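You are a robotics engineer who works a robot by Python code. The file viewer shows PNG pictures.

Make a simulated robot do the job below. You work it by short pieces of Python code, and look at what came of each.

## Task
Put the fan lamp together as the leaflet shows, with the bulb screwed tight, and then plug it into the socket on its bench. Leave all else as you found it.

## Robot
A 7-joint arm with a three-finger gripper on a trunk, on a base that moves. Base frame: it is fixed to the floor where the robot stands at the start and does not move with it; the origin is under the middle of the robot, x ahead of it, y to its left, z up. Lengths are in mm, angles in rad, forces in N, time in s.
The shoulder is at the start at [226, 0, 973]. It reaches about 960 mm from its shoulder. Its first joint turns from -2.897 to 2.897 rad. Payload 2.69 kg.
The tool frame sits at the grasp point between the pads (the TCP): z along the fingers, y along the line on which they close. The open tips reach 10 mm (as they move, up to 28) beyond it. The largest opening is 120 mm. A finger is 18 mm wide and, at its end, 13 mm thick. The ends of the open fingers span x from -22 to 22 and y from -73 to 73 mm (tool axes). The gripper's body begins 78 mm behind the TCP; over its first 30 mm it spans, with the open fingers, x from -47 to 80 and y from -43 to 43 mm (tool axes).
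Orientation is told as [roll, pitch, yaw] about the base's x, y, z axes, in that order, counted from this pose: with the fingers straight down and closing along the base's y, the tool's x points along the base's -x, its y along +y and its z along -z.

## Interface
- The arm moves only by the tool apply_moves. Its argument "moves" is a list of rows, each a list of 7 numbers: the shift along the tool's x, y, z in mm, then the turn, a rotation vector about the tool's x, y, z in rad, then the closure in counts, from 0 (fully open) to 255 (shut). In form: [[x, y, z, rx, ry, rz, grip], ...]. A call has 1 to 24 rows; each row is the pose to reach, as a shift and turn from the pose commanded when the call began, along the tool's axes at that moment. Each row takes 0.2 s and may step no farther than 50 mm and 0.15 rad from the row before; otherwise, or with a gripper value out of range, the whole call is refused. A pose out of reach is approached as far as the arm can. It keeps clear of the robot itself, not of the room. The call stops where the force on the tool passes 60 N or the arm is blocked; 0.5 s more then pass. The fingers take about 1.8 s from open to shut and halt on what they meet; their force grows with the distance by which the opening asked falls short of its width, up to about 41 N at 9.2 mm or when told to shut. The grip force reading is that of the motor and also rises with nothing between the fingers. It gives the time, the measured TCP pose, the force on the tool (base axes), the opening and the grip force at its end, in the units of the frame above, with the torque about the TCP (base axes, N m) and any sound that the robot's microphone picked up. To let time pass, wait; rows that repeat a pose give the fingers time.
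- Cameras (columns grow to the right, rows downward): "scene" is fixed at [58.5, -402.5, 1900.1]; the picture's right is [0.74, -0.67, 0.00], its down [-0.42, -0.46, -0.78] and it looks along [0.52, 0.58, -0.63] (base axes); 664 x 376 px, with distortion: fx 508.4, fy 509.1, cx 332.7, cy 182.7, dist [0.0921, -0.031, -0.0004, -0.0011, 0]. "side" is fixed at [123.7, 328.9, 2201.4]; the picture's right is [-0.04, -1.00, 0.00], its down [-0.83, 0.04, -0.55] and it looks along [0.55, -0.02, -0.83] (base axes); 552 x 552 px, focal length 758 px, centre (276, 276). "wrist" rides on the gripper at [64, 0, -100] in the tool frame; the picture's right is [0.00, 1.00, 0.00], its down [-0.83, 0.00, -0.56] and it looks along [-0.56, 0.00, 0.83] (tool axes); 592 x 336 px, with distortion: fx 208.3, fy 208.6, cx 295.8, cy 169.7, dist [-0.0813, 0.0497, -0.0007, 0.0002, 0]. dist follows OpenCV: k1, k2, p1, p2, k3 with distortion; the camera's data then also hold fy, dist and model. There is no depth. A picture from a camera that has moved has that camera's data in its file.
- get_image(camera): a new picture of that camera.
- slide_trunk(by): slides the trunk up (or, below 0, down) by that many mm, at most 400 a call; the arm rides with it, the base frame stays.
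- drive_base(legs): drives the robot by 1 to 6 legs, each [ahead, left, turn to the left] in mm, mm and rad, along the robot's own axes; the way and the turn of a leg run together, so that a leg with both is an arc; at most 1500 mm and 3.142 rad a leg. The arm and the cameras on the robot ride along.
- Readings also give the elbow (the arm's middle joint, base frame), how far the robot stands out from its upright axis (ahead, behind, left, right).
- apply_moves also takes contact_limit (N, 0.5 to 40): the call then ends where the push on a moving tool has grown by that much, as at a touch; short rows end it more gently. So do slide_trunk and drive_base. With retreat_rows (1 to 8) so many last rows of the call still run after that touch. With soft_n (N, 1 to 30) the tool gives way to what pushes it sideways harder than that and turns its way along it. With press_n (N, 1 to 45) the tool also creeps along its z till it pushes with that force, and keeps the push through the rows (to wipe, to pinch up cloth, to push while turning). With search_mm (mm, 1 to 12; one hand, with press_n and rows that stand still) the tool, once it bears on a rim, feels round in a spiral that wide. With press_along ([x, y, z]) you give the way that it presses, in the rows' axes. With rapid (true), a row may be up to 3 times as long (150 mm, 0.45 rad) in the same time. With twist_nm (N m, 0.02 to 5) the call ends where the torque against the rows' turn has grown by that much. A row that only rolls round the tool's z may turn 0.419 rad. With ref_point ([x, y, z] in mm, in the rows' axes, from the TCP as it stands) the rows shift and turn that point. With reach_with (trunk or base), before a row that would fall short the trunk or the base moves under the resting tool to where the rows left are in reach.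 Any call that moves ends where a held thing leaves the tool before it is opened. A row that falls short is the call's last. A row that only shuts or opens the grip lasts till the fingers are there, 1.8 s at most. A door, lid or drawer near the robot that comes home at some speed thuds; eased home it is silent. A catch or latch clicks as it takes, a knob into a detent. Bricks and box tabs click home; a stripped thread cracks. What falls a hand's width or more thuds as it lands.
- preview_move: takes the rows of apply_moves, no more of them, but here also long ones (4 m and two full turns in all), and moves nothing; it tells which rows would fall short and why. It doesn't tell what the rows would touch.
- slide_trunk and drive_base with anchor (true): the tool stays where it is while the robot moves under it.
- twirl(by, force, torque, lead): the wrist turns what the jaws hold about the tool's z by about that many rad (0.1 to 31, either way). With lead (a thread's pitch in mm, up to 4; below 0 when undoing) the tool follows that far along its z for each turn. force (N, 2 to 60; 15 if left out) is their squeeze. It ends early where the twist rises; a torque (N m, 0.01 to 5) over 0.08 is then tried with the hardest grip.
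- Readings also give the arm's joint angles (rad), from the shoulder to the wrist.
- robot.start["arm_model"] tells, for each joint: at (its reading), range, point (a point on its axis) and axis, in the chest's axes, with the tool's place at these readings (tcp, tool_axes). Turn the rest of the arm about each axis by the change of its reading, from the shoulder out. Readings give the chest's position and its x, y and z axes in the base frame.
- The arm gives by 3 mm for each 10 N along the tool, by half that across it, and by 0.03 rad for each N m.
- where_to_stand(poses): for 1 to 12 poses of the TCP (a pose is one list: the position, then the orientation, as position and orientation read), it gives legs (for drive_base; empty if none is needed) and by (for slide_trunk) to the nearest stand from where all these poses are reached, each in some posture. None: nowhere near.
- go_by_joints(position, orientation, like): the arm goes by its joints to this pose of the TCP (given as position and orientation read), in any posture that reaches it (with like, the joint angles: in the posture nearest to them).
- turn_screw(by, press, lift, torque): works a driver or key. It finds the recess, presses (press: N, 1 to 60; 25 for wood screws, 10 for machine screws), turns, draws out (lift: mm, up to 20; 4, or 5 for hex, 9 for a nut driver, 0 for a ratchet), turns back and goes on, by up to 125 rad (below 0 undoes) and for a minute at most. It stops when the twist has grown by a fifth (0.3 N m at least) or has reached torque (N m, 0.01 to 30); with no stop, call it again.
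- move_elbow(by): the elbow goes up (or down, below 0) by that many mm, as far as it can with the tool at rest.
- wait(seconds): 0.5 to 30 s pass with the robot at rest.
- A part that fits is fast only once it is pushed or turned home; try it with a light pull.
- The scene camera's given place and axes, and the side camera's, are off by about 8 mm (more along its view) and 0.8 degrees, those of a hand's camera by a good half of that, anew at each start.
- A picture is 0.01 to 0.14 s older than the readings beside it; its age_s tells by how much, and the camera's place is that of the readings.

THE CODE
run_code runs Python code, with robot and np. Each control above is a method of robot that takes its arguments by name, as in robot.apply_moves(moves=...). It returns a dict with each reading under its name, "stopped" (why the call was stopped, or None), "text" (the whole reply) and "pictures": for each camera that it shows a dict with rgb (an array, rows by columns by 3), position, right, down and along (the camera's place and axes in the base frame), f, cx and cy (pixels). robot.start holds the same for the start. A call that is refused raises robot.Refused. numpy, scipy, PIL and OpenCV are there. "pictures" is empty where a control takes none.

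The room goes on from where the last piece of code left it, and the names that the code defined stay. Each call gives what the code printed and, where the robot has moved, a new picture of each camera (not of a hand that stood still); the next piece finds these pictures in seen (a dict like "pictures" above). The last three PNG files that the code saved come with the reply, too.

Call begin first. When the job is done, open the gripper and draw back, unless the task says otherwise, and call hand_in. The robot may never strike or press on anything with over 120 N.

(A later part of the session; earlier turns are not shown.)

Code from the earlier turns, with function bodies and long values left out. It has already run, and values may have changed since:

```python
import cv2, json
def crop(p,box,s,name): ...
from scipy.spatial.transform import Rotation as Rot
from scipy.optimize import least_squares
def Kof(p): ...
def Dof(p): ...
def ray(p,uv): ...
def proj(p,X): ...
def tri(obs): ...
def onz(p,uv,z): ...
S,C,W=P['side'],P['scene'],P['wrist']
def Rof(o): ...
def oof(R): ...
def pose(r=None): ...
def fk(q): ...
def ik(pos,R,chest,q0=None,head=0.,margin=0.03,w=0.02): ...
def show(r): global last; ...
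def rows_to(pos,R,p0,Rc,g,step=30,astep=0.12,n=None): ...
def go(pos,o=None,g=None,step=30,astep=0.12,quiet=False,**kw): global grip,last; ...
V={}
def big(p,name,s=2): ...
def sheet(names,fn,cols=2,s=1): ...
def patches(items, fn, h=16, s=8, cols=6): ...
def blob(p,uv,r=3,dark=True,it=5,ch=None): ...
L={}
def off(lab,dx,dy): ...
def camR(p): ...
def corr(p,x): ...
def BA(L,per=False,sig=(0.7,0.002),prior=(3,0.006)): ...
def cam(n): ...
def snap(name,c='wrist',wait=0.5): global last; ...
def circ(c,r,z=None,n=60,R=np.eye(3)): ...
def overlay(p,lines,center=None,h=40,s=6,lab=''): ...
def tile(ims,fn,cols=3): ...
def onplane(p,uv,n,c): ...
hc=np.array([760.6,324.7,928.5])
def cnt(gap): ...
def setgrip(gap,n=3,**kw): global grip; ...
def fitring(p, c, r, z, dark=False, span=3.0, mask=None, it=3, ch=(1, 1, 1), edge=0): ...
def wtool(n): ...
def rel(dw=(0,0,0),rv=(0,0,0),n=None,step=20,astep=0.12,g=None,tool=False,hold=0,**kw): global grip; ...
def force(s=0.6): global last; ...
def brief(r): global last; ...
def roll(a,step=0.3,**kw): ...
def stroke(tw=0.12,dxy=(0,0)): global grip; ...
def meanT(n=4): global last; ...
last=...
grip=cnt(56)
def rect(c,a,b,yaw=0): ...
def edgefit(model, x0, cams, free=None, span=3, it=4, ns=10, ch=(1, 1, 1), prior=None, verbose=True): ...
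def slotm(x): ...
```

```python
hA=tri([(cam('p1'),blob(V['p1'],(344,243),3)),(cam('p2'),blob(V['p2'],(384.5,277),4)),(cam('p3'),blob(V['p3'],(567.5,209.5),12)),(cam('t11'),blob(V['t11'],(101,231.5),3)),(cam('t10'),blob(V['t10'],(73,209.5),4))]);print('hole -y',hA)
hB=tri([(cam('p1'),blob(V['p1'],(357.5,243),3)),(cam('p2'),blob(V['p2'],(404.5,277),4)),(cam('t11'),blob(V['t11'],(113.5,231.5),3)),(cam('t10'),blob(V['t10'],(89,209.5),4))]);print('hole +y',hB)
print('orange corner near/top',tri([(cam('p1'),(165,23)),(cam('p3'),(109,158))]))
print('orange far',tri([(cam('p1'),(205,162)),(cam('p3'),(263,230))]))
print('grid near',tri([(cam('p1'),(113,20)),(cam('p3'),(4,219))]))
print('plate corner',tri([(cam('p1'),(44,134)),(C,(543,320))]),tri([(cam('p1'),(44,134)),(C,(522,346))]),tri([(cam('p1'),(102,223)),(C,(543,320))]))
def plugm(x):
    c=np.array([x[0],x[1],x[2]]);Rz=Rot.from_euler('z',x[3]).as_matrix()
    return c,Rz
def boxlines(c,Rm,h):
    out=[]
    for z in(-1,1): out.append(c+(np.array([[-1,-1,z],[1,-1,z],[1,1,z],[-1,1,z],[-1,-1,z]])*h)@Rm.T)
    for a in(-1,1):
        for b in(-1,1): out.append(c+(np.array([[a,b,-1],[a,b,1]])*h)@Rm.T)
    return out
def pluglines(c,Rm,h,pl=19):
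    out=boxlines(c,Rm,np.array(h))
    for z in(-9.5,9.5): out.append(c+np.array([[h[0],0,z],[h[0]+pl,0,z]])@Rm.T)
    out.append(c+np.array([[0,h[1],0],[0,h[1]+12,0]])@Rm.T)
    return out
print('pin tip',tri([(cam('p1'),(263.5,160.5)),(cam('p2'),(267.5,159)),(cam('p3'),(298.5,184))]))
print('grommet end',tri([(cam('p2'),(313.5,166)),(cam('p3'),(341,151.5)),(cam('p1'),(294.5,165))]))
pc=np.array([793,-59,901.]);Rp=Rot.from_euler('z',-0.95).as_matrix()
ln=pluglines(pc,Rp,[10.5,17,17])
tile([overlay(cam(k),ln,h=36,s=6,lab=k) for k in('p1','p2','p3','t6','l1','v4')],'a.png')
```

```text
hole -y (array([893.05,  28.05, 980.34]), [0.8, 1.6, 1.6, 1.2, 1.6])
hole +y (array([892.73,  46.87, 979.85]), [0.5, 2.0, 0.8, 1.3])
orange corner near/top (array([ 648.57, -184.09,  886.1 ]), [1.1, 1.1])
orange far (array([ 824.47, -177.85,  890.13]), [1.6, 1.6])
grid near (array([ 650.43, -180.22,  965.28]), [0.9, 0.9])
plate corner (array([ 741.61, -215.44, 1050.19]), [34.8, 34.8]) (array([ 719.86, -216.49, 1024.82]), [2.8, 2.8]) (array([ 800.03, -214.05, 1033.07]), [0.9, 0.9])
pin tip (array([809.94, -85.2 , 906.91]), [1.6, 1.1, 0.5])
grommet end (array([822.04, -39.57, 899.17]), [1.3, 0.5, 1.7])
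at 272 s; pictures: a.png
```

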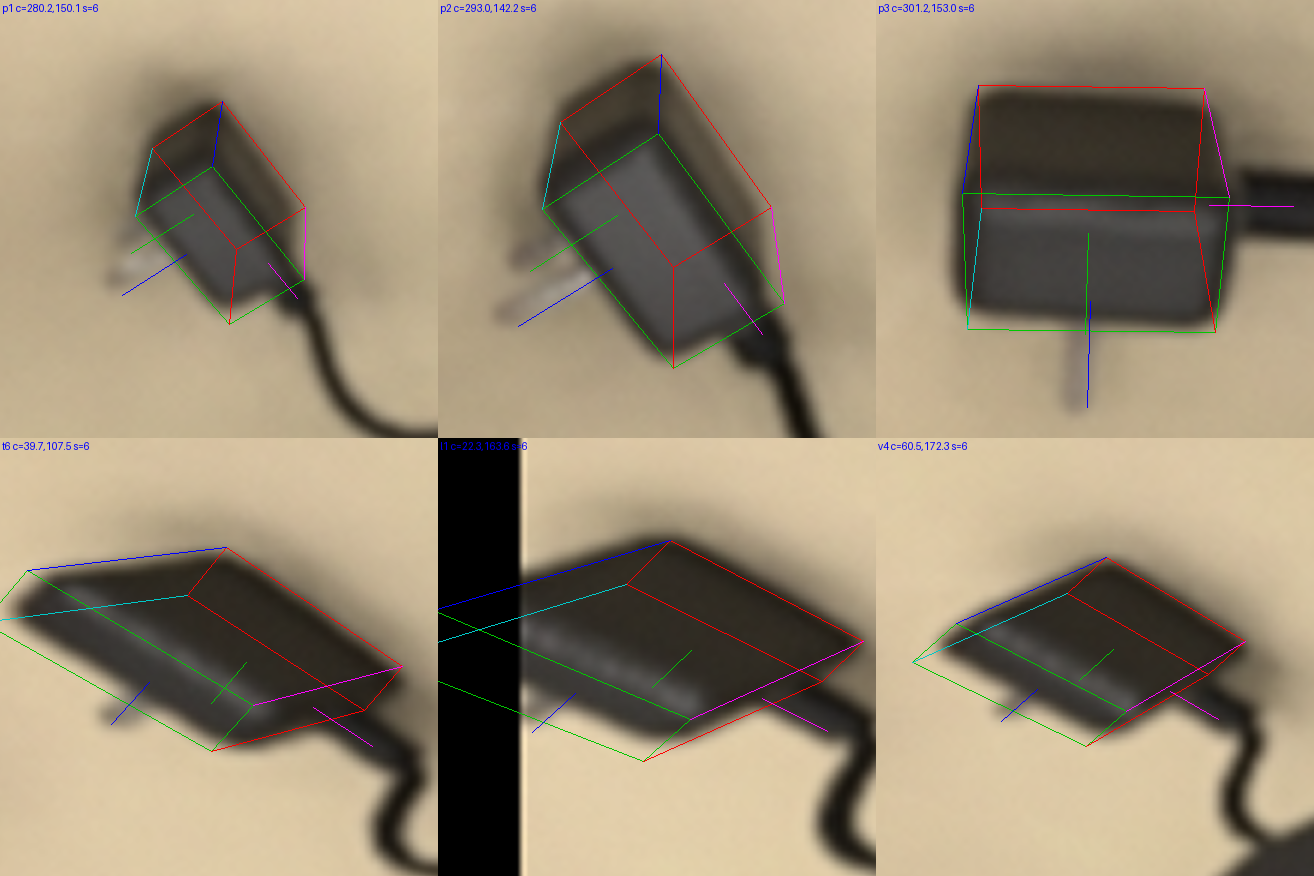

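```python
a_=np.radians(72);x0_=15.5;zt_=3.0;TIP=26.5
def hand_for(c,Rm,a=None):
    a=a_ if a is None else a
    d,cc,h=Rm.T
    z=np.sin(a)*d-np.cos(a)*h;x=np.cos(a)*d+np.sin(a)*h;R=np.c_[x,np.cross(z,x),z]
    return c+x0_*x+(zt_-TIP)*z,R
pc=np.array([792.3,-59.5,900.5]);Rp=Rot.from_euler('z',-0.95).as_matrix()
SC=np.array([892.9,37.5,980.1]);sy=0.021
n_=np.array([np.cos(sy),np.sin(sy),0]);Rs=np.c_[n_,[0,0,-1],np.cross(n_,[0,0,-1])]
G=hand_for(pc,Rp);I=hand_for(SC-10.5*n_,Rs)
print(G,oof(G[1]),I,oof(I[1]))
qc=np.array(last['joint angles']);pcur,Rcur=pose()
def simpath(wps,chest,q,n=8,verbose=True):
    P0,R0_=wps[0];out=[]
    for P1,R1 in wps[1:]:
        rv=Rot.from_matrix(R0_.T@R1).as_rotvec()
        for i in range(1,n+1):
            q,e=ik(P0+(P1-P0)*i/n,R0_@Rot.from_rotvec(rv*i/n).as_matrix(),chest,q,w=1.0)
        pts=fk(q)[2]+chest
        if verbose: print('   e %.1f'%e,'q',q,'elbow',pts[3].round(),'wrist',pts[5].round())
        P0,R0_=P1,R1
    return q
for bx,by in((225,2),(125,2),(125,150),(125,280),(50,150),(50,280)):
    ch=np.array([bx,by,1030.]);print(bx,by)
    start=(np.array([700,0,1080.]),Rof([0,0,0]))
    q,e=ik(*start,ch,[1.0,1.95,-1.1,1.9,2.1,-1.85,1.2],w=1.0)
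    simpath([start,(G[0]+[0,0,100],G[1]),G,(G[0]+[-20,30,90],G[1]),(I[0]-40*n_,I[1]),I],ch,q,n=4)
```

```text
(array([782.09, -45.22, 922.5 ]), array([[ 0.18, -0.81,  0.55],
       [-0.25, -0.58, -0.77],
       [ 0.95,  0.  , -0.31]])) [0.   1.26 2.19] (array([864.38,  58.91, 980.1 ]), array([[ 0.29, -0.  ,  0.96],
       [ 0.96,  0.  , -0.29],
       [ 0.  ,  1.  ,  0.  ]])) [ 1.57  0.   -1.86]
225 2
   e 29.9 q [ 0.88  2.13 -1.59  2.31  1.06 -1.98 -0.91] elbow [ 546. -210. 1222.] wrist [ 655.  113. 1100.]
   e 0.0 q [ 0.61  2.13 -1.99  2.31  1.07 -1.98 -0.57] elbow [ 600. -150. 1210.] wrist [652. 137. 995.]
   e 47.9 q [ 0.83  2.13 -1.6   2.34  1.11 -1.98 -0.83] elbow [ 557. -199. 1221.] wrist [ 639.  129. 1093.]
   e 0.0 q [ 0.62  2.13 -2.01  2.47  0.34 -1.89 -2.4 ] elbow [ 598. -153. 1209.] wrist [599. 126. 980.]
   e 0.0 q [ 0.61  2.13 -2.03  2.35  0.32 -1.79 -2.43] elbow [ 600. -153. 1206.] wrist [639. 127. 980.]
125 2
   e 0.0 q [ 0.67  2.13 -1.78  1.99  0.99 -1.92 -1.  ] elbow [ 488. -162. 1216.] wrist [ 652.  137. 1095.]
   e 0.0 q [ 0.59  1.98 -1.96  2.    0.87 -1.93 -0.85] elbow [ 522. -158. 1160.] wrist [652. 137. 995.]
   e 0.5 q [ 0.6   2.13 -1.79  2.02  1.04 -1.98 -0.93] elbow [ 499. -144. 1216.] wrist [ 632.  167. 1085.]
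   e 0.0 q [ 0.56  2.13 -2.09  2.17  0.32 -1.63 -2.43] elbow [ 507. -140. 1207.] wrist [599. 126. 980.]
   e 0.0 q [ 0.53  2.1  -2.11  2.05  0.3  -1.54 -2.46] elbow [ 515. -134. 1197.] wrist [639. 127. 980.]
125 150
   e 0.0 q [ 1.05  2.13 -1.74  2.06  0.84 -1.67 -1.13] elbow [ 407. -100. 1217.] wrist [ 652.  137. 1095.]
   e 0.0 q [ 0.96  1.98 -1.94  2.07  0.67 -1.71 -0.98] elbow [ 443. -106. 1162.] wrist [652. 137. 995.]
   e 0.0 q [ 1.02  2.12 -1.73  2.13  0.85 -1.76 -1.07] elbow [ 418.  -95. 1213.] wrist [ 632.  167. 1085.]
   e 0.0 q [ 0.98  2.13 -2.07  2.24  0.06 -1.38 -2.42] elbow [ 424.  -94. 1208.] wrist [599. 126. 980.]
   e 0.0 q [ 0.92  2.1  -2.08  2.11  0.07 -1.31 -2.44] elbow [ 443.  -86. 1196.] wrist [639. 127. 980.]
125 280
   e 0.0 q [ 1.29  2.13 -1.79  1.98  0.73 -1.37 -1.23] elbow [ 343.   -7. 1216.] wrist [ 652.  137. 1095.]
   e 0.0 q [ 1.21  1.98 -1.96  1.99  0.53 -1.43 -1.09] elbow [ 373.  -24. 1160.] wrist [652. 137. 995.]
   e 0.0 q [ 1.29  2.13 -1.77  2.08  0.73 -1.46 -1.17] elbow [ 343.   -7. 1216.] wrist [ 632.  167. 1085.]
   e 0.0 q [ 1.25  2.13 -2.11  2.14 -0.18 -1.09 -2.32] elbow [ 352.   -9. 1207.] wrist [599. 126. 980.]
   e 0.0 q [ 1.17  2.1  -2.12  2.01 -0.14 -1.04 -2.34] elbow [ 379.   -3. 1195.] wrist [639. 127. 980.]
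50 150
   e 0.0 q [ 0.87  2.13 -1.89  1.79  0.85 -1.54 -1.18] elbow [ 376.  -65. 1213.] wrist [ 652.  137. 1095.]
   e 0.0 q [ 0.81  1.98 -2.03  1.8   0.71 -1.57 -1.03] elbow [ 406.  -71. 1160.] wrist [652. 137. 995.]
   e 0.0 q [ 0.85  2.13 -1.87  1.87  0.86 -1.63 -1.12] elbow [ 381.  -60. 1213.] wrist [ 632.  167. 1085.]
   e 0.0 q [ 0.82  2.13 -2.17  1.99  0.1  -1.24 -2.38] elbow [ 386.  -60. 1205.] wrist [599. 126. 980.]
   e 0.0 q [ 0.76  2.09 -2.19  1.84  0.11 -1.17 -2.41] elbow [ 405.  -51. 1190.] wrist [639. 127. 980.]
50 280
   e 0.0 q [ 1.07  2.13 -1.93  1.71  0.78 -1.28 -1.26] elbow [ 329.   23. 1212.] wrist [ 652.  137. 1095.]
   e 0.0 q [ 1.01  1.98 -2.06  1.72  0.61 -1.32 -1.11] elbow [ 355.   11. 1158.] wrist [652. 137. 995.]
   e 0.0 q [ 1.08  2.13 -1.9   1.82  0.77 -1.37 -1.2 ] elbow [ 326.   22. 1212.] wrist [ 632.  167. 1085.]
   e 0.0 q [ 1.04  2.13 -2.22  1.9  -0.12 -1.   -2.25] elbow [ 335.   22. 1204.] wrist [599. 126. 980.]
   e 0.0 q [ 0.96  2.09 -2.23  1.75 -0.09 -0.94 -2.27] elbow [ 359.   31. 1188.] wrist [639. 127. 980.]
at 272 s; pictures: none, as the robot has not moved
```

```python
go([750,-60,1000],[0,0,-0.95],g=cnt(56),quiet=True)
go([700,-60,1090],[0,0,0],quiet=True)
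r=show(robot.drive_base(legs=[[-100,190,0]]))
go([720,0,1100],[0,0,1.1],quiet=True)
r=go([760,-30,1080],[0,0,2.19]);snap('p4')
p0,Rc=pose()
print(robot.preview_move(moves=rows_to(G[0]+[0,0,90],G[1],p0,Rc,grip))['text'])
big(V['p4'],'a.png')
```

```text
t 277.3 stop None pos [601.3, 133.1, 1089.4] ori [-0.004, 0.0, 0.001] F [0.5, -0.8, -0.2] T [0.0, 0.01, 0.0] gap 55.9 gf 0.1
   q [1.21, 1.944, -1.014, 1.883, 2.131, -1.937, 0.89] elbow [369.1, -103.5, 1180.9] chest [124.9, 191.7, 1030.3]
t 282.5 stop None pos [759.1, -28.6, 1081.0] ori [0.001, -0.001, 2.188] F [0.4, 0.0, 0.1] T [-0.01, 0.02, -0.01] gap 55.9 gf 0.0
   q [1.009, 1.934, -1.281, 1.134, 1.801, -1.974, -1.96] elbow [427.9, -73.3, 1168.8] chest [125.6, 191.6, 1030.3]
   >> joints allow a turn about the tool's z of: [5.061, -1.047]
p4 tcp [ 758.8  -28.8 1081.1] [0.0, 0.0, 2.186] cam in tool [ 65.67   0.12 -98.5 ]
every row is in reach
at 283 s; pictures: scene, wrist, side, a.png
```

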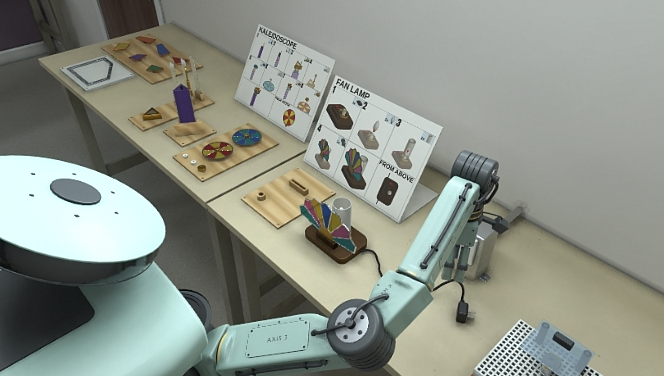

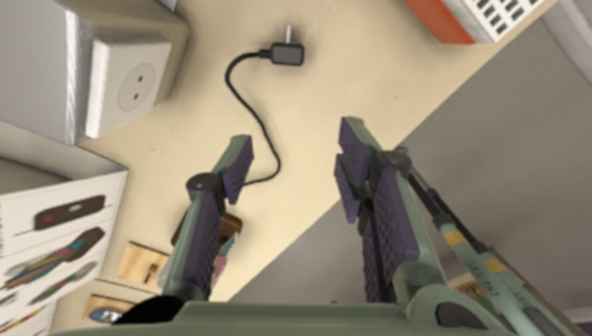

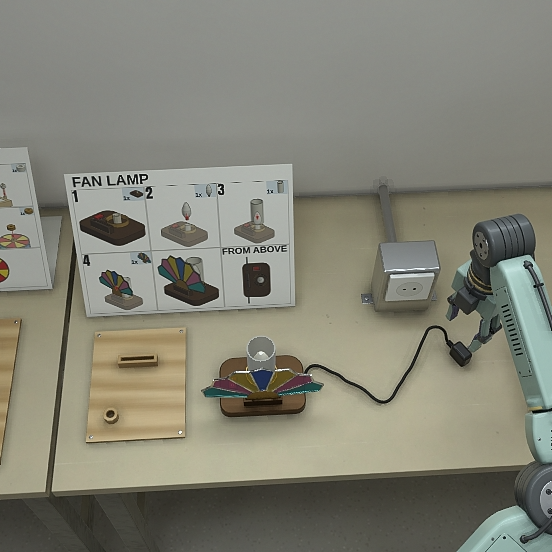

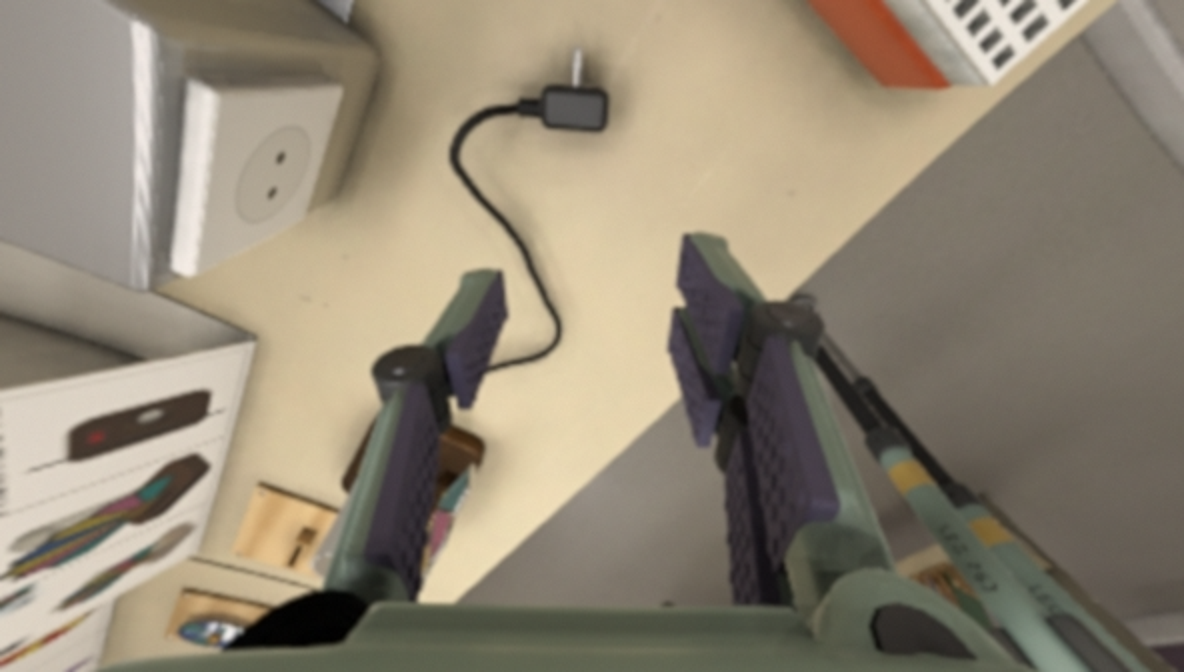

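```python
mid=Rof([0,0.6,2.19])
go([785,-50,1010],mid,quiet=True,contact_limit=8);snap('p5')
r=go(G[0]+[0,0,80],G[1],astep=0.08,contact_limit=8);snap('p6')
def wristpos(): 
    p,R=pose();return p-235*R[:,2]
print('wrist',wristpos())
ln=pluglines(pc,Rp,[10.5,18,17])
tile([overlay(cam(k),ln,h=36,s=6,lab=k) for k in('p4','p5','p6')],'a.png')
```

```text
p5 tcp [ 783.3  -52.6 1010. ] [-0.005, 0.601, 2.187] cam in tool [ 63.61  -1.85 -98.  ]
t 290.0 stop None pos [784.1, -42.1, 1003.0] ori [0.005, 1.257, 2.203] F [0.9, 0.5, 0.6] T [-0.03, 0.0, 0.0] gap 55.9 gf 0.0
   q [1.155, 1.932, -1.67, 2.051, 0.644, -1.693, -1.267] elbow [392.5, -102.1, 1153.2] chest [124.8, 193.0, 1031.2]
   >> joints allow a turn about the tool's z of: [5.76, -1.92]
p6 tcp [ 784.3  -42.6 1002.8] [0.005, 1.255, 2.203] cam in tool [ 63.69  -0.16 -97.77]
wrist [ 653.25  138.3  1075.78]
at 291 s; pictures: scene, wrist, side, a.png
```

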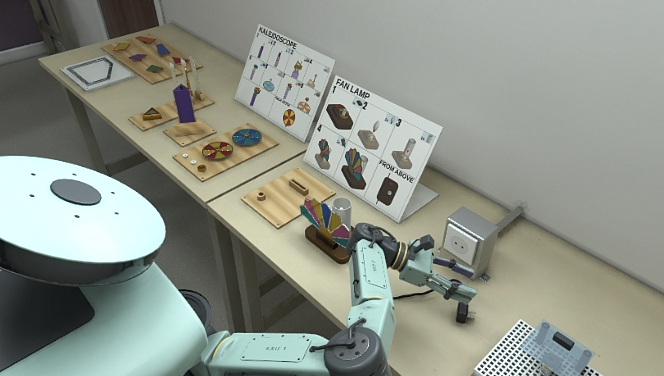

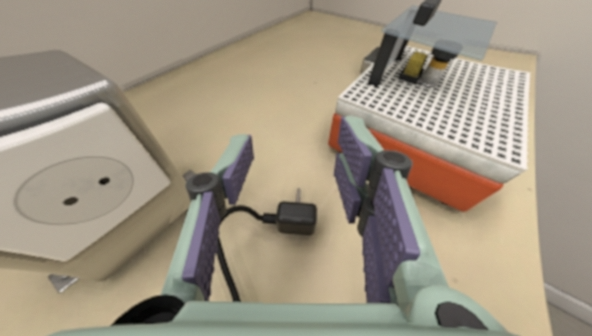

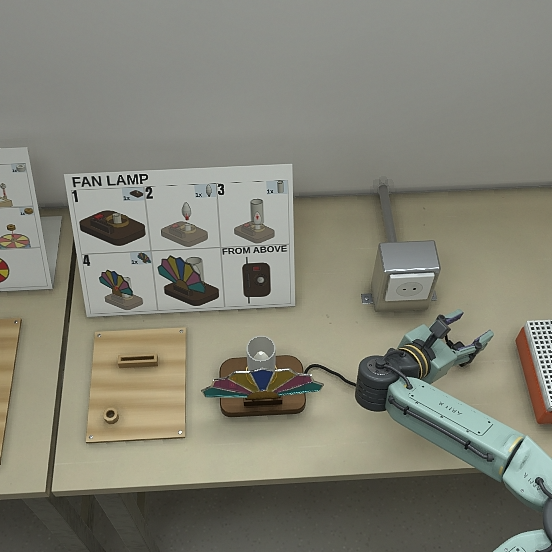

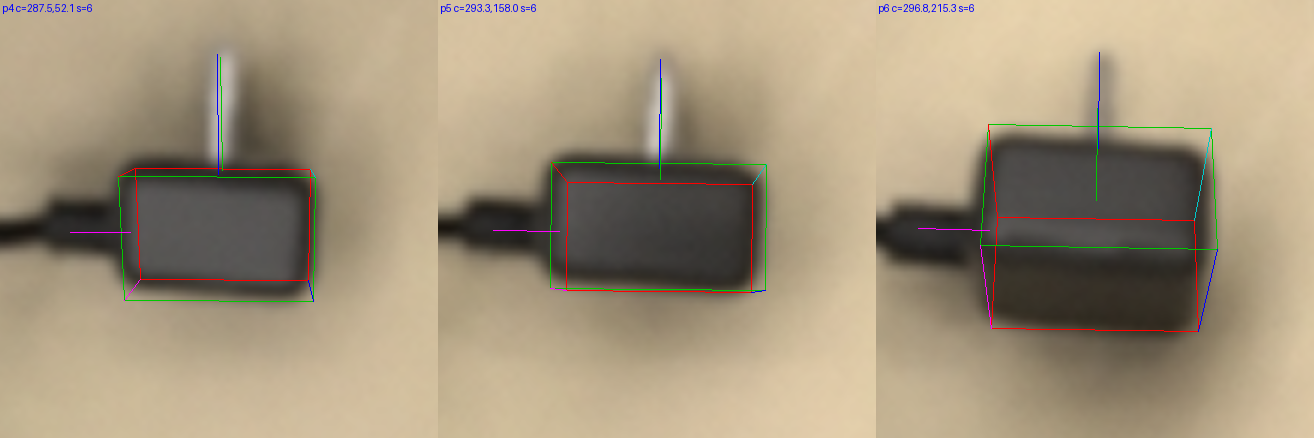

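```python
from scipy.spatial import ConvexHull
sph=np.array([[np.cos(a)*np.cos(b),np.sin(a)*np.cos(b),np.sin(b)] for a in np.linspace(0,2*np.pi,24,endpoint=False) for b in np.linspace(-np.pi/2,np.pi/2,13)])
def rbox(c,Rm,h,r):
    h=np.array(h)-r;P_=np.sign(sph+1e-9)*h+sph*r
    return c+P_@Rm.T
def contour(p,c,Rm,h,r,span=3.5,excl=True):
    U=proj(p,rbox(c,Rm,h,r));H_=ConvexHull(U);poly=U[H_.vertices];g=p['rgb'].astype(np.float32).sum(2)
    seg=np.roll(poly,-1,0)-poly;Ls=np.linalg.norm(seg,axis=1);cs=np.r_[0,np.cumsum(Ls)];pts=[]
    ex=np.vstack([proj(p,c+np.array([[0,h[1]+t,0] for t in np.linspace(0,14,8)])@Rm.T)]+[proj(p,c+np.array([[h[0]+t,0,z] for t in np.linspace(0,19,8)])@Rm.T) for z in(-9.5,9.5)])
    sc_=p['f']/np.linalg.norm(c-p['position'])
    for s_ in np.linspace(0,cs[-1],70,endpoint=False):
        i=np.searchsorted(cs,s_,side='right')-1;t=seg[i]/Ls[i];u=poly[i]+t*(s_-cs[i]);n=np.array([t[1],-t[0]])
        if n@(u-poly.mean(0))<0:n=-n
        if np.min(np.linalg.norm(ex[:8]-u,axis=1))<7.5*sc_ or np.min(np.linalg.norm(ex[8:]-u,axis=1))<4*sc_: continue
        ss=np.linspace(-span,span,29);pp=(u+np.outer(ss,n)).astype(np.float32)
        v=cv2.remap(g,pp[:,0:1],pp[:,1:2],cv2.INTER_CUBIC)[:,0];gr=np.gradient(v)
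        if gr.max()<6: continue
        w=np.clip(gr-0.6*gr.max(),0,None);pts.append(u+n*(w*ss).sum()/w.sum())
    return np.array(pts)
def hulld(p,X,pts):
    U=proj(p,X);E=ConvexHull(U).equations;return (pts@E[:,:2].T+E[:,2]).max(1)
names=['p1','p2','p3','p4','p5','p6'];cs_=[cam(k) for k in names]
x=np.r_[792.3,-59.5,900.5,-0.97,10.5,18,17,3,np.zeros(3*len(names))]
for it in range(3):
    Rm=Rot.from_euler('z',x[3]).as_matrix()
    cont=[contour(p,x[:3]+x[8+3*i:11+3*i],Rm,x[4:7],x[7]) for i,p in enumerate(cs_)]
    def f(x):
        Rm=Rot.from_euler('z',x[3]).as_matrix()
        return np.concatenate([hulld(p,rbox(x[:3]+x[8+3*i:11+3*i],Rm,x[4:7],x[7]),cont[i])/0.3 for i,p in enumerate(cs_)]+[x[8:]/0.8])
    s=least_squares(f,x,loss='soft_l1',x_scale='jac',max_nfev=25);x=s.x
print(x[:8],round(x[3],3),x[8:].reshape(-1,3),np.sqrt(np.mean(s.fun**2)))
xp=x.copy()
```

```text
[793.49 -59.96 897.52  -1.01  11.39  19.38  18.18   5.91] -1.014 [[-0.51 -0.92  0.07]
 [-0.57 -0.68  2.75]
 [ 0.29  0.01  1.31]
 [ 0.05  0.38 -0.79]
 [ 0.66  0.34 -0.67]
 [ 0.05  0.56 -0.54]] 0.595378309304128
at 291 s; pictures: none, as the robot has not moved
```

```python
WV=[k for k in V if V[k]['rgb'].shape[1]==592]
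offs=np.array([V[k]['R'].T@(V[k]['position']-V[k]['tcp']) for k in WV]);print(offs.mean(0),offs.std(0))
Rct=Rot.from_matrix([V[k]['R'].T@camR(V[k]) for k in WV]);Rctm=Rct.mean();print(Rctm.as_matrix().T*100,(Rct*Rctm.inv()).as_rotvec().std(0)*1000)
LM={'hA':([893.05,28.05,980.3],True,2.6,(1,1,1)),'hB':([892.7,46.9,980],True,2.6,(1,1,1)),'O':([737.9,379.4,911.5],False,3,(0,1,1)),'cup':([691.5,604,906],True,7,(1,1,1))}
items=[];cand={}
for n,(X,dark,rad,chn) in LM.items():
    for k in WV:
        p=cam(k);dep=(np.array(X)-p['position'])@p['along']
        if dep<50: continue
        u=proj(p,X)[0]
        if not(12<u[0]<580 and 12<u[1]<295): continue
        if np.linalg.norm(np.cross(np.array(X)-p['position'],p['along']))/dep>1.55: continue
        try: ub=blob(V[k],u,r=max(2.5,1.5*rad*208/dep),dark=dark,ch=chn)
        except Exception: continue
        if np.linalg.norm(ub-u)<4: cand[(n,k)]=ub;items.append((n+':'+k,V[k],ub))
print(len(items))
patches(items,'a.png',h=9,s=5,cols=14)
```

```text
[ 64.14  -0.72 -99.05] [1.   1.01 0.83]
[[  0.46 100.    -0.01]
 [-83.13   0.38 -55.58]
 [-55.58   0.27  83.13]] [1.42 1.28 1.1 ]
91
at 291 s; pictures: a.png
```

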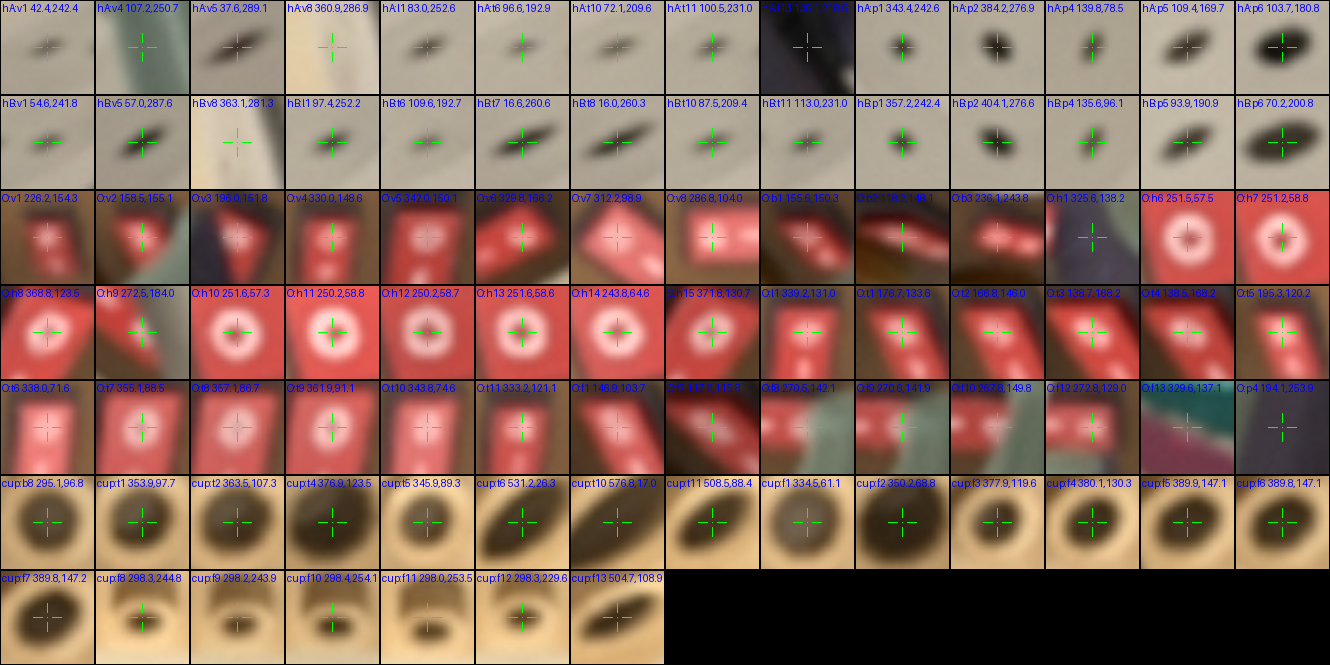

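```python
bad={('hA','v4'),('hA','v8'),('hA','f13'),('hB','v8'),('O','h1'),('O','h9'),('O','f8'),('O','f9'),('O','f10'),('O','f13'),('O','p4'),('O','v2'),('O','f2'),('cup','f11'),('cup','t10'),('cup','t4'),('cup','f2'),('cup','f6'),('cup','f7'),('O','t4'),('cup','f8'),('cup','f9'),('cup','f10'),('cup','f12')}
L2={n:dict(L[n]) for n in('holder','s1','s2','s3','I')}
for (n,k),u in cand.items():
    if (n,k) not in bad: L2.setdefault(n,{})[k]=u
L2['hA']['p3']=blob(V['p3'],(567.5,209.5),14)
for n,k,u in(('s1','b1',(203.3,96)),('s2','b1',(326.2,93.5)),('s1','b2',(159.5,90.5)),('s2','b2',(327,90.3)),('s1','f1',(220,24.5)),('s2','f1',(368,23.3)),('s1','f2',(187.7,11.7)),('s2','f2',(405.7,9.3)),('s1','t3',(229.7,76)),('s2','t3',(421.5,75.5)),('s3','f3',(252.7,20)),('s1','f3',(422.3,18)),('s3','f4',(242.7,17.5)),('s1','f4',(433.7,18.7)),('s2','b3',(269,81)),('s2','b4',(333.5,123.5))):
    L2[n][k]=np.array(u,float)
om=offs.mean(0);Rcm=Rctm.as_matrix()
def tcpavg(p,w=0.5):
    Rc_=camR(p)@Rcm.T;dR=Rot.from_matrix(p['R'].T@Rc_).as_rotvec();Ra=p['R']@Rot.from_rotvec(w*dR).as_matrix()
    return (1-w)*p['tcp']+w*(p['position']-Ra@om),Ra
def mkcam(p,T,Rt,m):
    q=dict(p);q['position']=T+Rt@m[:3];R2=Rt@Rcm@Rot.from_rotvec(m[3:6]).as_matrix();q['right'],q['down'],q['along']=R2.T;return q
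def fproj(p,X):
    c=(X-p['position'])@np.array([p['right'],p['down'],p['along']]).T;a,b=c[0]/c[2],c[1]/c[2];r2=a*a+b*b;k1,k2,p1,p2,_=p['dist']
    s_=1+k1*r2+k2*r2*r2
    return np.array([p['f']*(a*s_+2*p1*a*b+p2*(r2+2*a*a))+p['cx'],p['fy']*(b*s_+p1*(r2+2*b*b)+2*p2*a*b)+p['cy']])
def BA2(w):
    names=list(L2);vs=sorted({k for n in L2 for k in L2[n]});PT={k:tcpavg(V[k],w) for k in vs}
    X0=np.array([tri([(cam(k),u) for k,u in L2[n].items()])[0] for n in names])
    byv={k:[(i,L2[n][k]) for i,n in enumerate(names) if k in L2[n]] for k in vs}
    sig=np.array([0.7]*3+[0.0012]*3)
    # marginalise the per-view pose noise by whitening
    Wh={}
    m0=np.r_[om,0,0,0]
    for k in vs:
        T,Rt=PT[k];g=lambda e:np.concatenate([fproj(mkcam(V[k],T+e[:3],Rot.from_rotvec(e[3:]).as_matrix()@Rt,m0),X0[i]) for i,_ in byv[k]])
        J=np.array([g(np.eye(6)[j]*sig[j])-g(np.zeros(6)) for j in range(6)]).T
        Wh[k]=np.linalg.inv(np.linalg.cholesky(J@J.T+0.35**2*np.eye(len(J))))
    def f(x):
        X=x[6:].reshape(-1,3);res=[]
        for k in vs:
            c=mkcam(V[k],*PT[k],x[:6]);res.append(Wh[k]@np.concatenate([fproj(c,X[i])-u for i,u in byv[k]]))
        return np.concatenate(res+[(x[:3]-om)/3,x[3:6]/0.006])
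    s=least_squares(f,np.r_[m0,X0.ravel()],loss='soft_l1',f_scale=1.5,x_scale='jac')
    sd=np.sqrt(np.diag(np.linalg.inv(s.jac.T@s.jac)))
    print('w',w,'rms',np.sqrt(np.mean(s.fun**2)).round(2),'mount',s.x[:3],s.x[3:6]*1000,'sd',sd[:6]*[1,1,1,1e3,1e3,1e3])
    return s.x[:6],dict(zip(names,s.x[6:].reshape(-1,3)))
for w in(0,1,0.5): M2,LX=BA2(w)
print(LX)
```

```text
w 0 rms 0.58 mount [ 65.12   0.78 -97.72] [-2.44 -0.86 -8.77] sd [0.4  0.32 0.62 1.67 1.18 0.83]
w 1 rms 0.71 mount [ 65.48  -0.03 -98.02] [-3.84  0.96 -8.22] sd [0.4  0.32 0.71 1.71 1.22 0.82]
w 0.5 rms 0.51 mount [ 65.32   0.37 -97.87] [-3.28  0.08 -8.57] sd [0.38 0.31 0.64 1.63 1.16 0.81]
{'holder': array([760.63, 325.32, 927.12]), 's1': array([657.72, 477.38, 887.97]), 's2': array([654.35, 639.37, 888.04]), 's3': array([869.79, 481.73, 886.9 ]), 'I': array([749.77, 380.25, 908.71]), 'hA': array([892.91,  28.62, 980.1 ]), 'hB': array([892.52,  47.52, 980.13]), 'O': array([737.81, 380.15, 910.51]), 'cup': array([691.21, 603.96, 904.47])}
at 291 s; pictures: none, as the robot has not moved
```

```python
def cam(n): return mkcam(V[n],*tcpavg(V[n]),M2)
def wtool(n): return mkcam(V[n],np.zeros(3),np.eye(3),M2)
print(proj(wtool('f7'),[[0,0,0],[0,0,-10],[0,0,115]]))
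def fitplug(names,x0,fixdim=False,sig=0.6):
    cs_=[cam(k) for k in names];x=np.r_[x0[:8],np.zeros(3*len(names))]
    for it in range(3):
        Rm=Rot.from_euler('z',x[3]).as_matrix()
        cont=[contour(p,x[:3]+x[8+3*i:11+3*i],Rm,x[4:7],x[7]) for i,p in enumerate(cs_)]
        def f(x):
            Rm=Rot.from_euler('z',x[3]).as_matrix()
            return np.concatenate([hulld(p,rbox(x[:3]+x[8+3*i:11+3*i],Rm,x[4:7],x[7]),cont[i])/0.6 for i,p in enumerate(cs_)]+[x[8:]/sig,(x[4:8]-x0[4:8])/(0.01 if fixdim else 5)])
        s=least_squares(f,x,loss='soft_l1',x_scale='jac',max_nfev=25);x=s.x
    print(x[:8],round(x[3],3),x[8:].reshape(-1,3),np.sqrt(np.mean(s.fun**2)));return x
xp=fitplug(['p1','p2','p3','p4','p5','p6'],xp)
def platem(x):
    c=np.array(x[:3]);u=np.array([-np.sin(x[3]),np.cos(x[3]),0]);v=np.array([0,0,1.])
    return [c+a*x[4]*u+b*x[4]*v for a,b in((-1,-1),(1,-1),(1,1),(-1,1),(-1,-1))]
SC=(LX['hA']+LX['hB'])/2
ln=[np.array(platem([*SC,0.021,40])),LX['hA'][None],LX['hB'][None]]
tile([overlay(cam(k),ln,h=72,s=3,lab=k) for k in('p1','p4','p5','t6','t11','p6')],'a.png')
```

```text
[[294.58 168.85]
 [294.4  179.44]
 [295.65 106.76]]
[793.24 -59.75 897.58  -1.01  11.4   19.43  18.3    5.95] -1.013 [[ 0.11 -0.34  0.01]
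 [-0.2  -0.37  0.59]
 [-0.02  0.22 -0.02]
 [-0.04  0.54 -0.2 ]
 [ 0.09 -0.46 -0.06]
 [ 0.04  0.46 -0.16]] 0.30299171523860946
at 291 s; pictures: a.png
```

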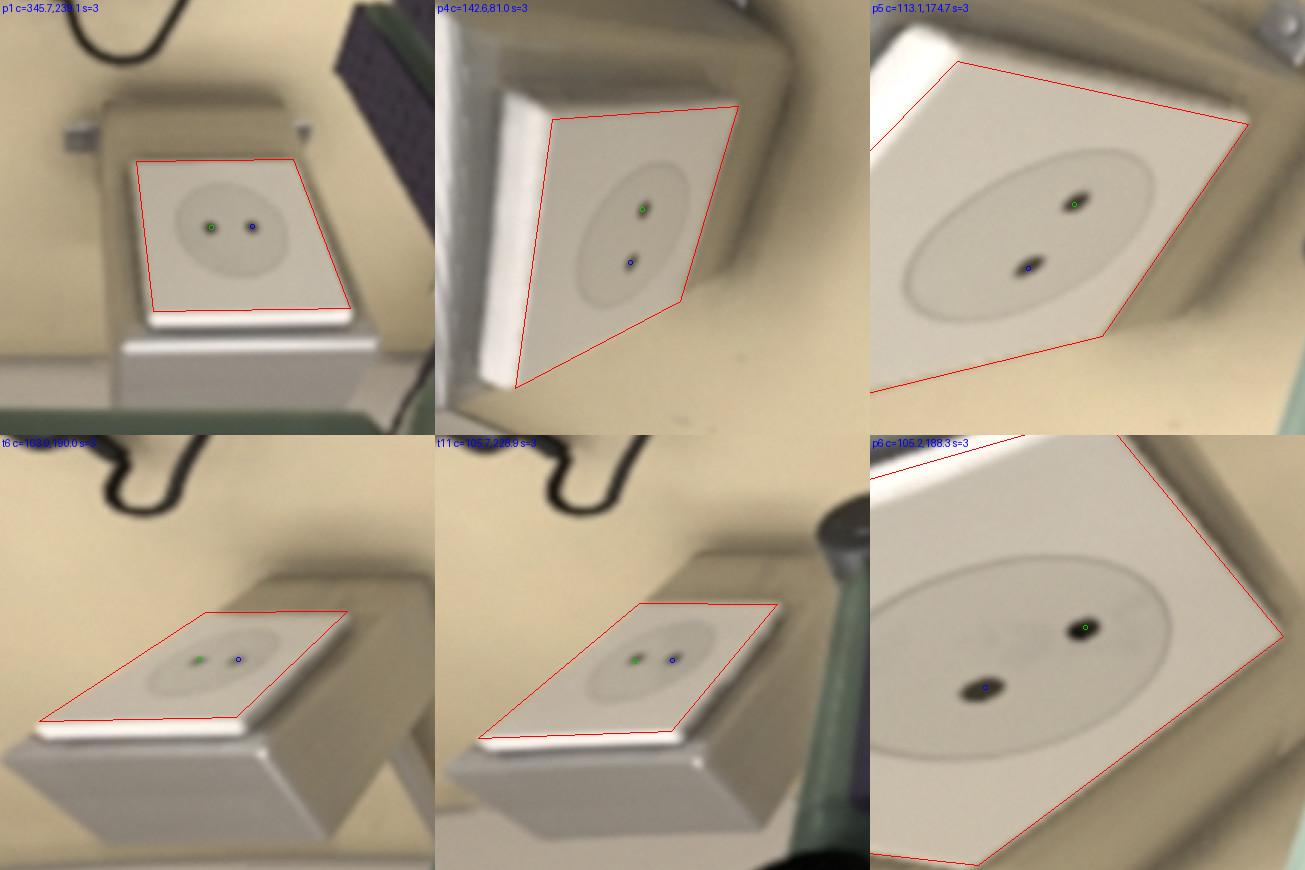

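```python
pc=xp[:3].copy();Rp=Rot.from_euler('z',xp[3]).as_matrix();x0_=15.0;zt_=3.0
G=hand_for(pc,Rp);print(G[0],oof(G[1]))
r=go(G[0]+[0,0,28],G[1],step=10,g=cnt(54),contact_limit=4);snap('p7')
def plugintool(n,c0,R0_,rot=False,h=None,r=None):
    p=wtool(n);h=xp[4:7] if h is None else h;r=xp[7] if r is None else r;x=np.zeros(6)
    for it in range(3):
        Rm=R0_@Rot.from_rotvec(x[3:]).as_matrix();ct=contour(p,c0+x[:3],Rm,h,r)
        f=lambda x:np.r_[hulld(p,rbox(c0+x[:3],R0_@Rot.from_rotvec(x[3:]).as_matrix(),h,r),ct)/0.5,x[:3]/3,x[3:]/(0.1 if rot else 0.004)]
        s=least_squares(f,x,loss='soft_l1',x_scale='jac');x=s.x
    print('plug in tool',c0+x[:3],'rot',x[3:].round(3).tolist(),'rms',np.sqrt(np.mean(s.fun**2)).round(2));return c0+x[:3],R0_@Rot.from_rotvec(x[3:]).as_matrix()
T_,R_=tcpavg(V['p7']);c0=R_.T@(pc-T_);print('expected',c0)
c1,R1=plugintool('p7',c0,R_.T@Rp);print('world',T_+R_@c1)
tile([overlay(wtool('p7'),pluglines(c1,R1,xp[4:7]),h=80,s=5)],'a.png')
```

```text
[783.87 -44.71 919.11] [0.   1.26 2.13]
t 293.2 stop None pos [783.1, -45.0, 947.0] ori [0.004, 1.257, 2.127] F [-0.4, -0.6, -0.7] T [-0.01, 0.0, 0.0] gap 53.7 gf 0.0
   q [1.084, 1.847, -1.782, 2.016, 0.572, -1.772, -1.175] elbow [417.9, -96.1, 1120.2] chest [124.8, 193.0, 1031.2]
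   >> joints allow a turn about the tool's z of: [5.585, -2.094]
p7 tcp [783.1 -45.  946.7] [0.004, 1.257, 2.127] cam in tool [ 64.73  -1.7  -97.63]
expected [-41.46  -0.42  31.49]
plug in tool [-41.35  -0.29  31.69] rot [0.001, -0.001, -0.0] rms 0.25
world [793.24 -60.01 897.62]
at 294 s; pictures: scene, wrist, side, a.png
```

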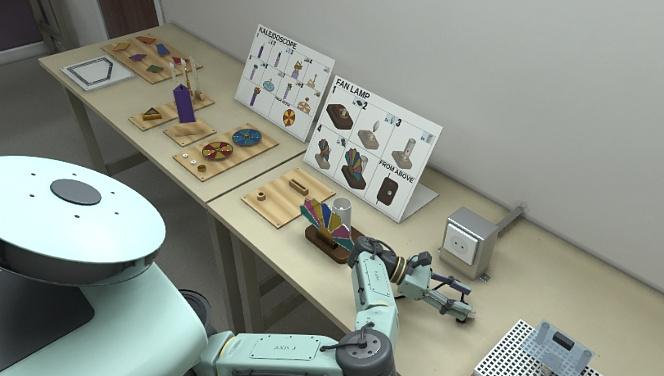

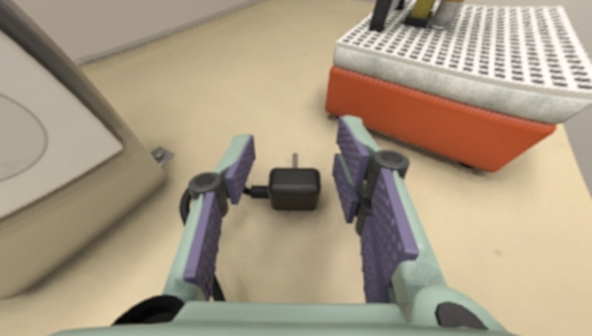

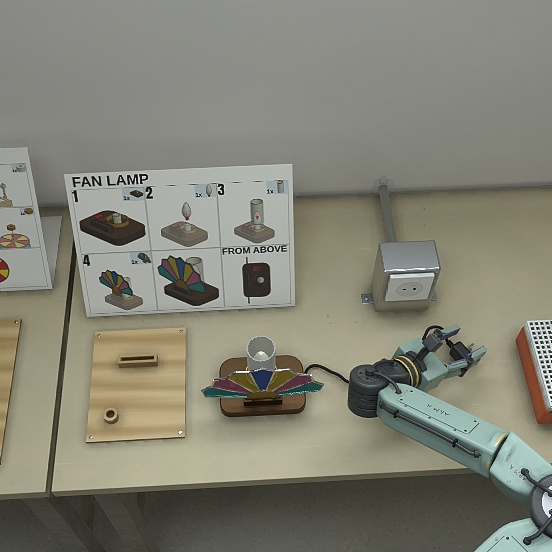

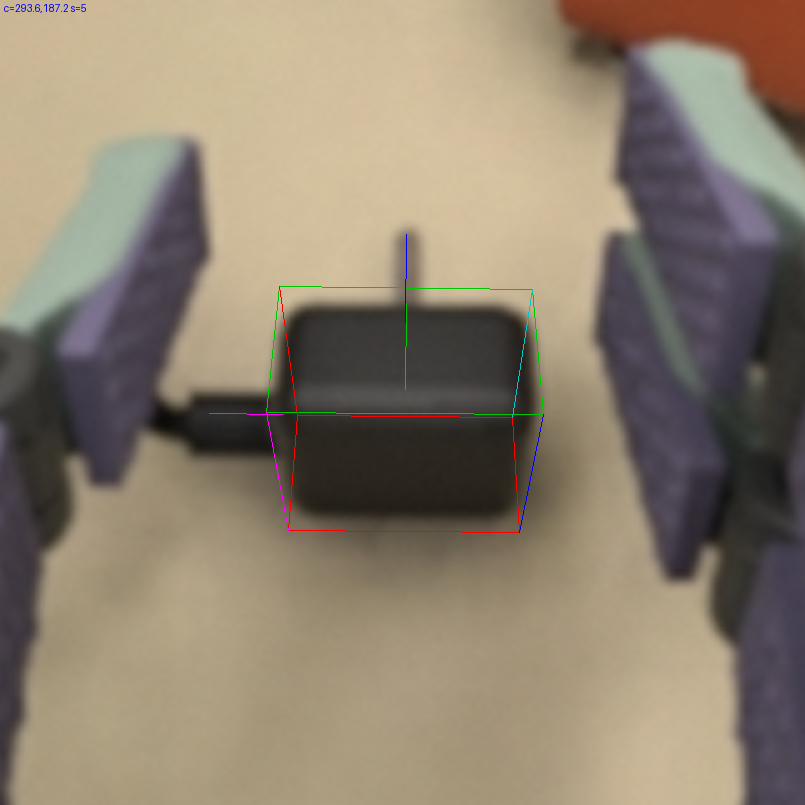

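```python
w=wtool('p7');cc=np.array([293.6,187.2]);tu=lambda a,b:cc+(np.array([a,b])-402)/5
print('L',[onplane(w,tu(*u),(0,1,0),-26.85) for u in((199,141),(209,255),(120,485))])
print('R',[onplane(w,tu(*u),(0,1,0),26.85) for u in((628,48),(615,175),(608,234),(596,340),(670,578))])
dt=c1-np.array([-15,0,23.0]);print(dt)
r=rel(dt,tool=True,step=3,contact_limit=3);snap('p8');force()
c2,R2=plugintool('p8',c1-dt,R1)
tile([overlay(wtool('p8'),pluglines(c2,R2,xp[4:7]),h=80,s=5)],'a.png')
```

```text
L [array([  9.5 , -26.85,  24.03]), array([ -6.53, -26.85,  22.59]), array([ -2.85, -26.85, -26.04])]
R [array([21.64, 26.85, 26.39]), array([ 5.17, 26.85, 24.56]), array([-3.41, 26.85, 24.15]), array([-19.91,  26.85,  22.81]), array([-14.33,  26.85, -26.43])]
[-26.35  -0.29   8.69]
t 296.0 stop None pos [784.0, -46.2, 919.2] ori [0.003, 1.256, 2.123] F [-0.3, 0.0, 0.6] T [-0.04, -0.02, 0.02] gap 53.7 gf 0.0
   q [1.07, 1.817, -1.84, 2.011, 0.534, -1.763, -1.133] elbow [426.9, -97.7, 1108.8] chest [124.8, 193.0, 1031.6]
   >> joints allow a turn about the tool's z of: [5.411, -2.094]
p8 tcp [783.9 -46.2 919.2] [0.003, 1.256, 2.123] cam in tool [ 63.43  -0.08 -99.1 ]
mean F [-1.0, -0.1, 0.0] T [0.04, -0.02, 0.02] pos [783.9, -46.2, 919.3] [0.003, 1.256, 2.123]
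plug in tool [-15.21  -2.2   22.15] rot [-0.011, -0.002, 0.002] rms 0.59
at 297 s; pictures: scene, wrist, side, a.png
```

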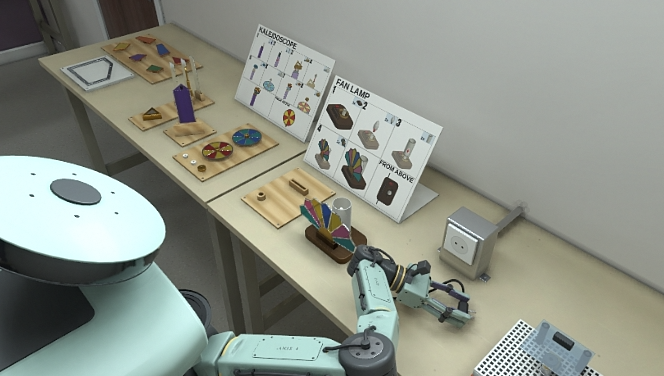

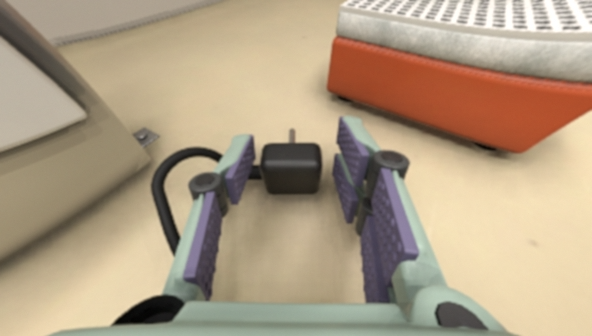

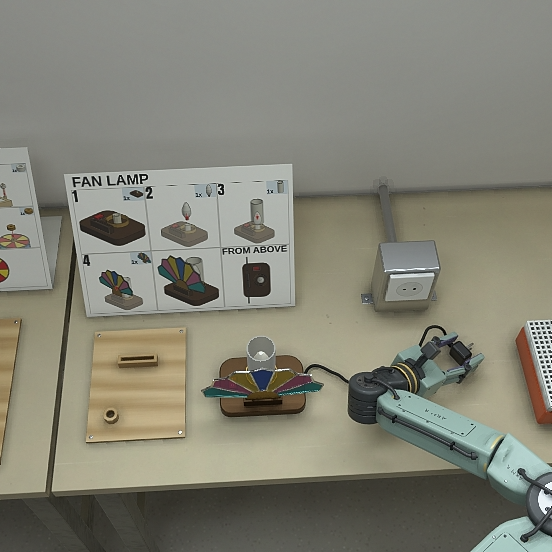

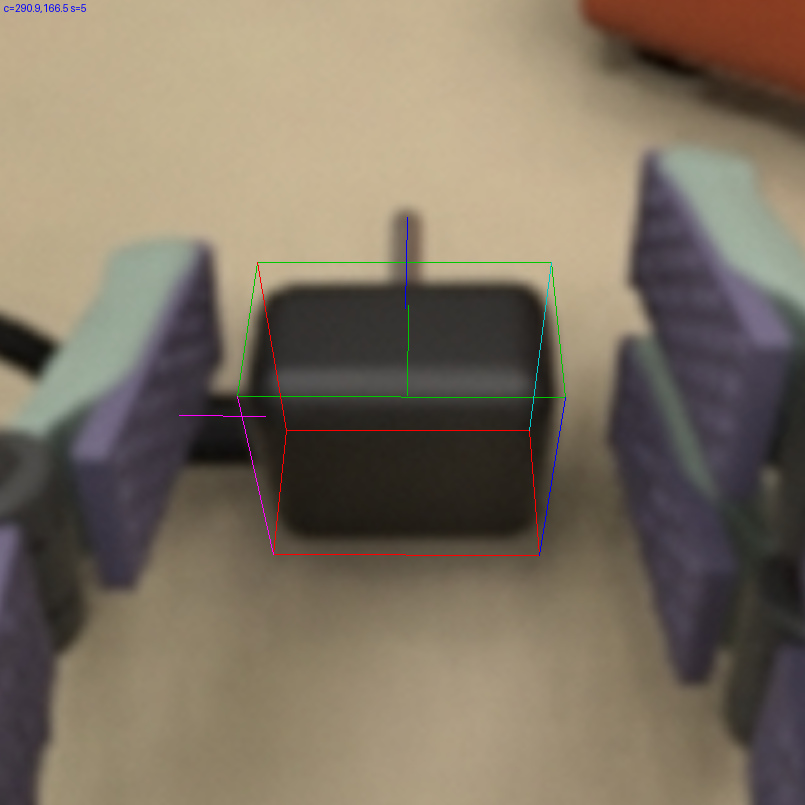

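```python
def ov2uv(c,s,W_,a,b): return np.array(c)+(np.array([a,b])-(W_-1)/2)/s
obs=[(cam('p4'),ov2uv((287.5,52.1),6,438,48,226)),(cam('p5'),ov2uv((293.3,158),6,438,465-438,224)),(cam('p6'),ov2uv((296.8,215.3),6,438,888-876,232)),(cam('p7'),ov2uv((293.6,187.2),5,805,190,424)),(cam('p3'),(341,151.5))]
g_,e=tri(obs);print(Rp.T@(g_-pc),e)
obs=[(cam('p4'),ov2uv((287.5,52.1),6,438,224,50)),(cam('p5'),ov2uv((293.3,158),6,438,662-438,62)),(cam('p6'),ov2uv((296.8,215.3),6,438,1104-876,52)),(cam('p7'),ov2uv((293.6,187.2),5,805,407,230)),(cam('p3'),(298.5,184.5))]
g_,e=tri(obs);print('upper pin tip',Rp.T@(g_-pc),e)
snap('s1','side',0)
tile([overlay(q,[np.array([hc])],center=np.array([455,348.]),h=30,s=10) for q in(S,V['s1'])],'a.png')
```

```text
[-2.25 34.46  0.38] [0.5, 0.7, 0.4, 0.4, 0.9]
upper pin tip [28.74  0.09 12.19] [0.3, 0.3, 0.5, 0.5, 0.8]
at 297 s; pictures: a.png
```

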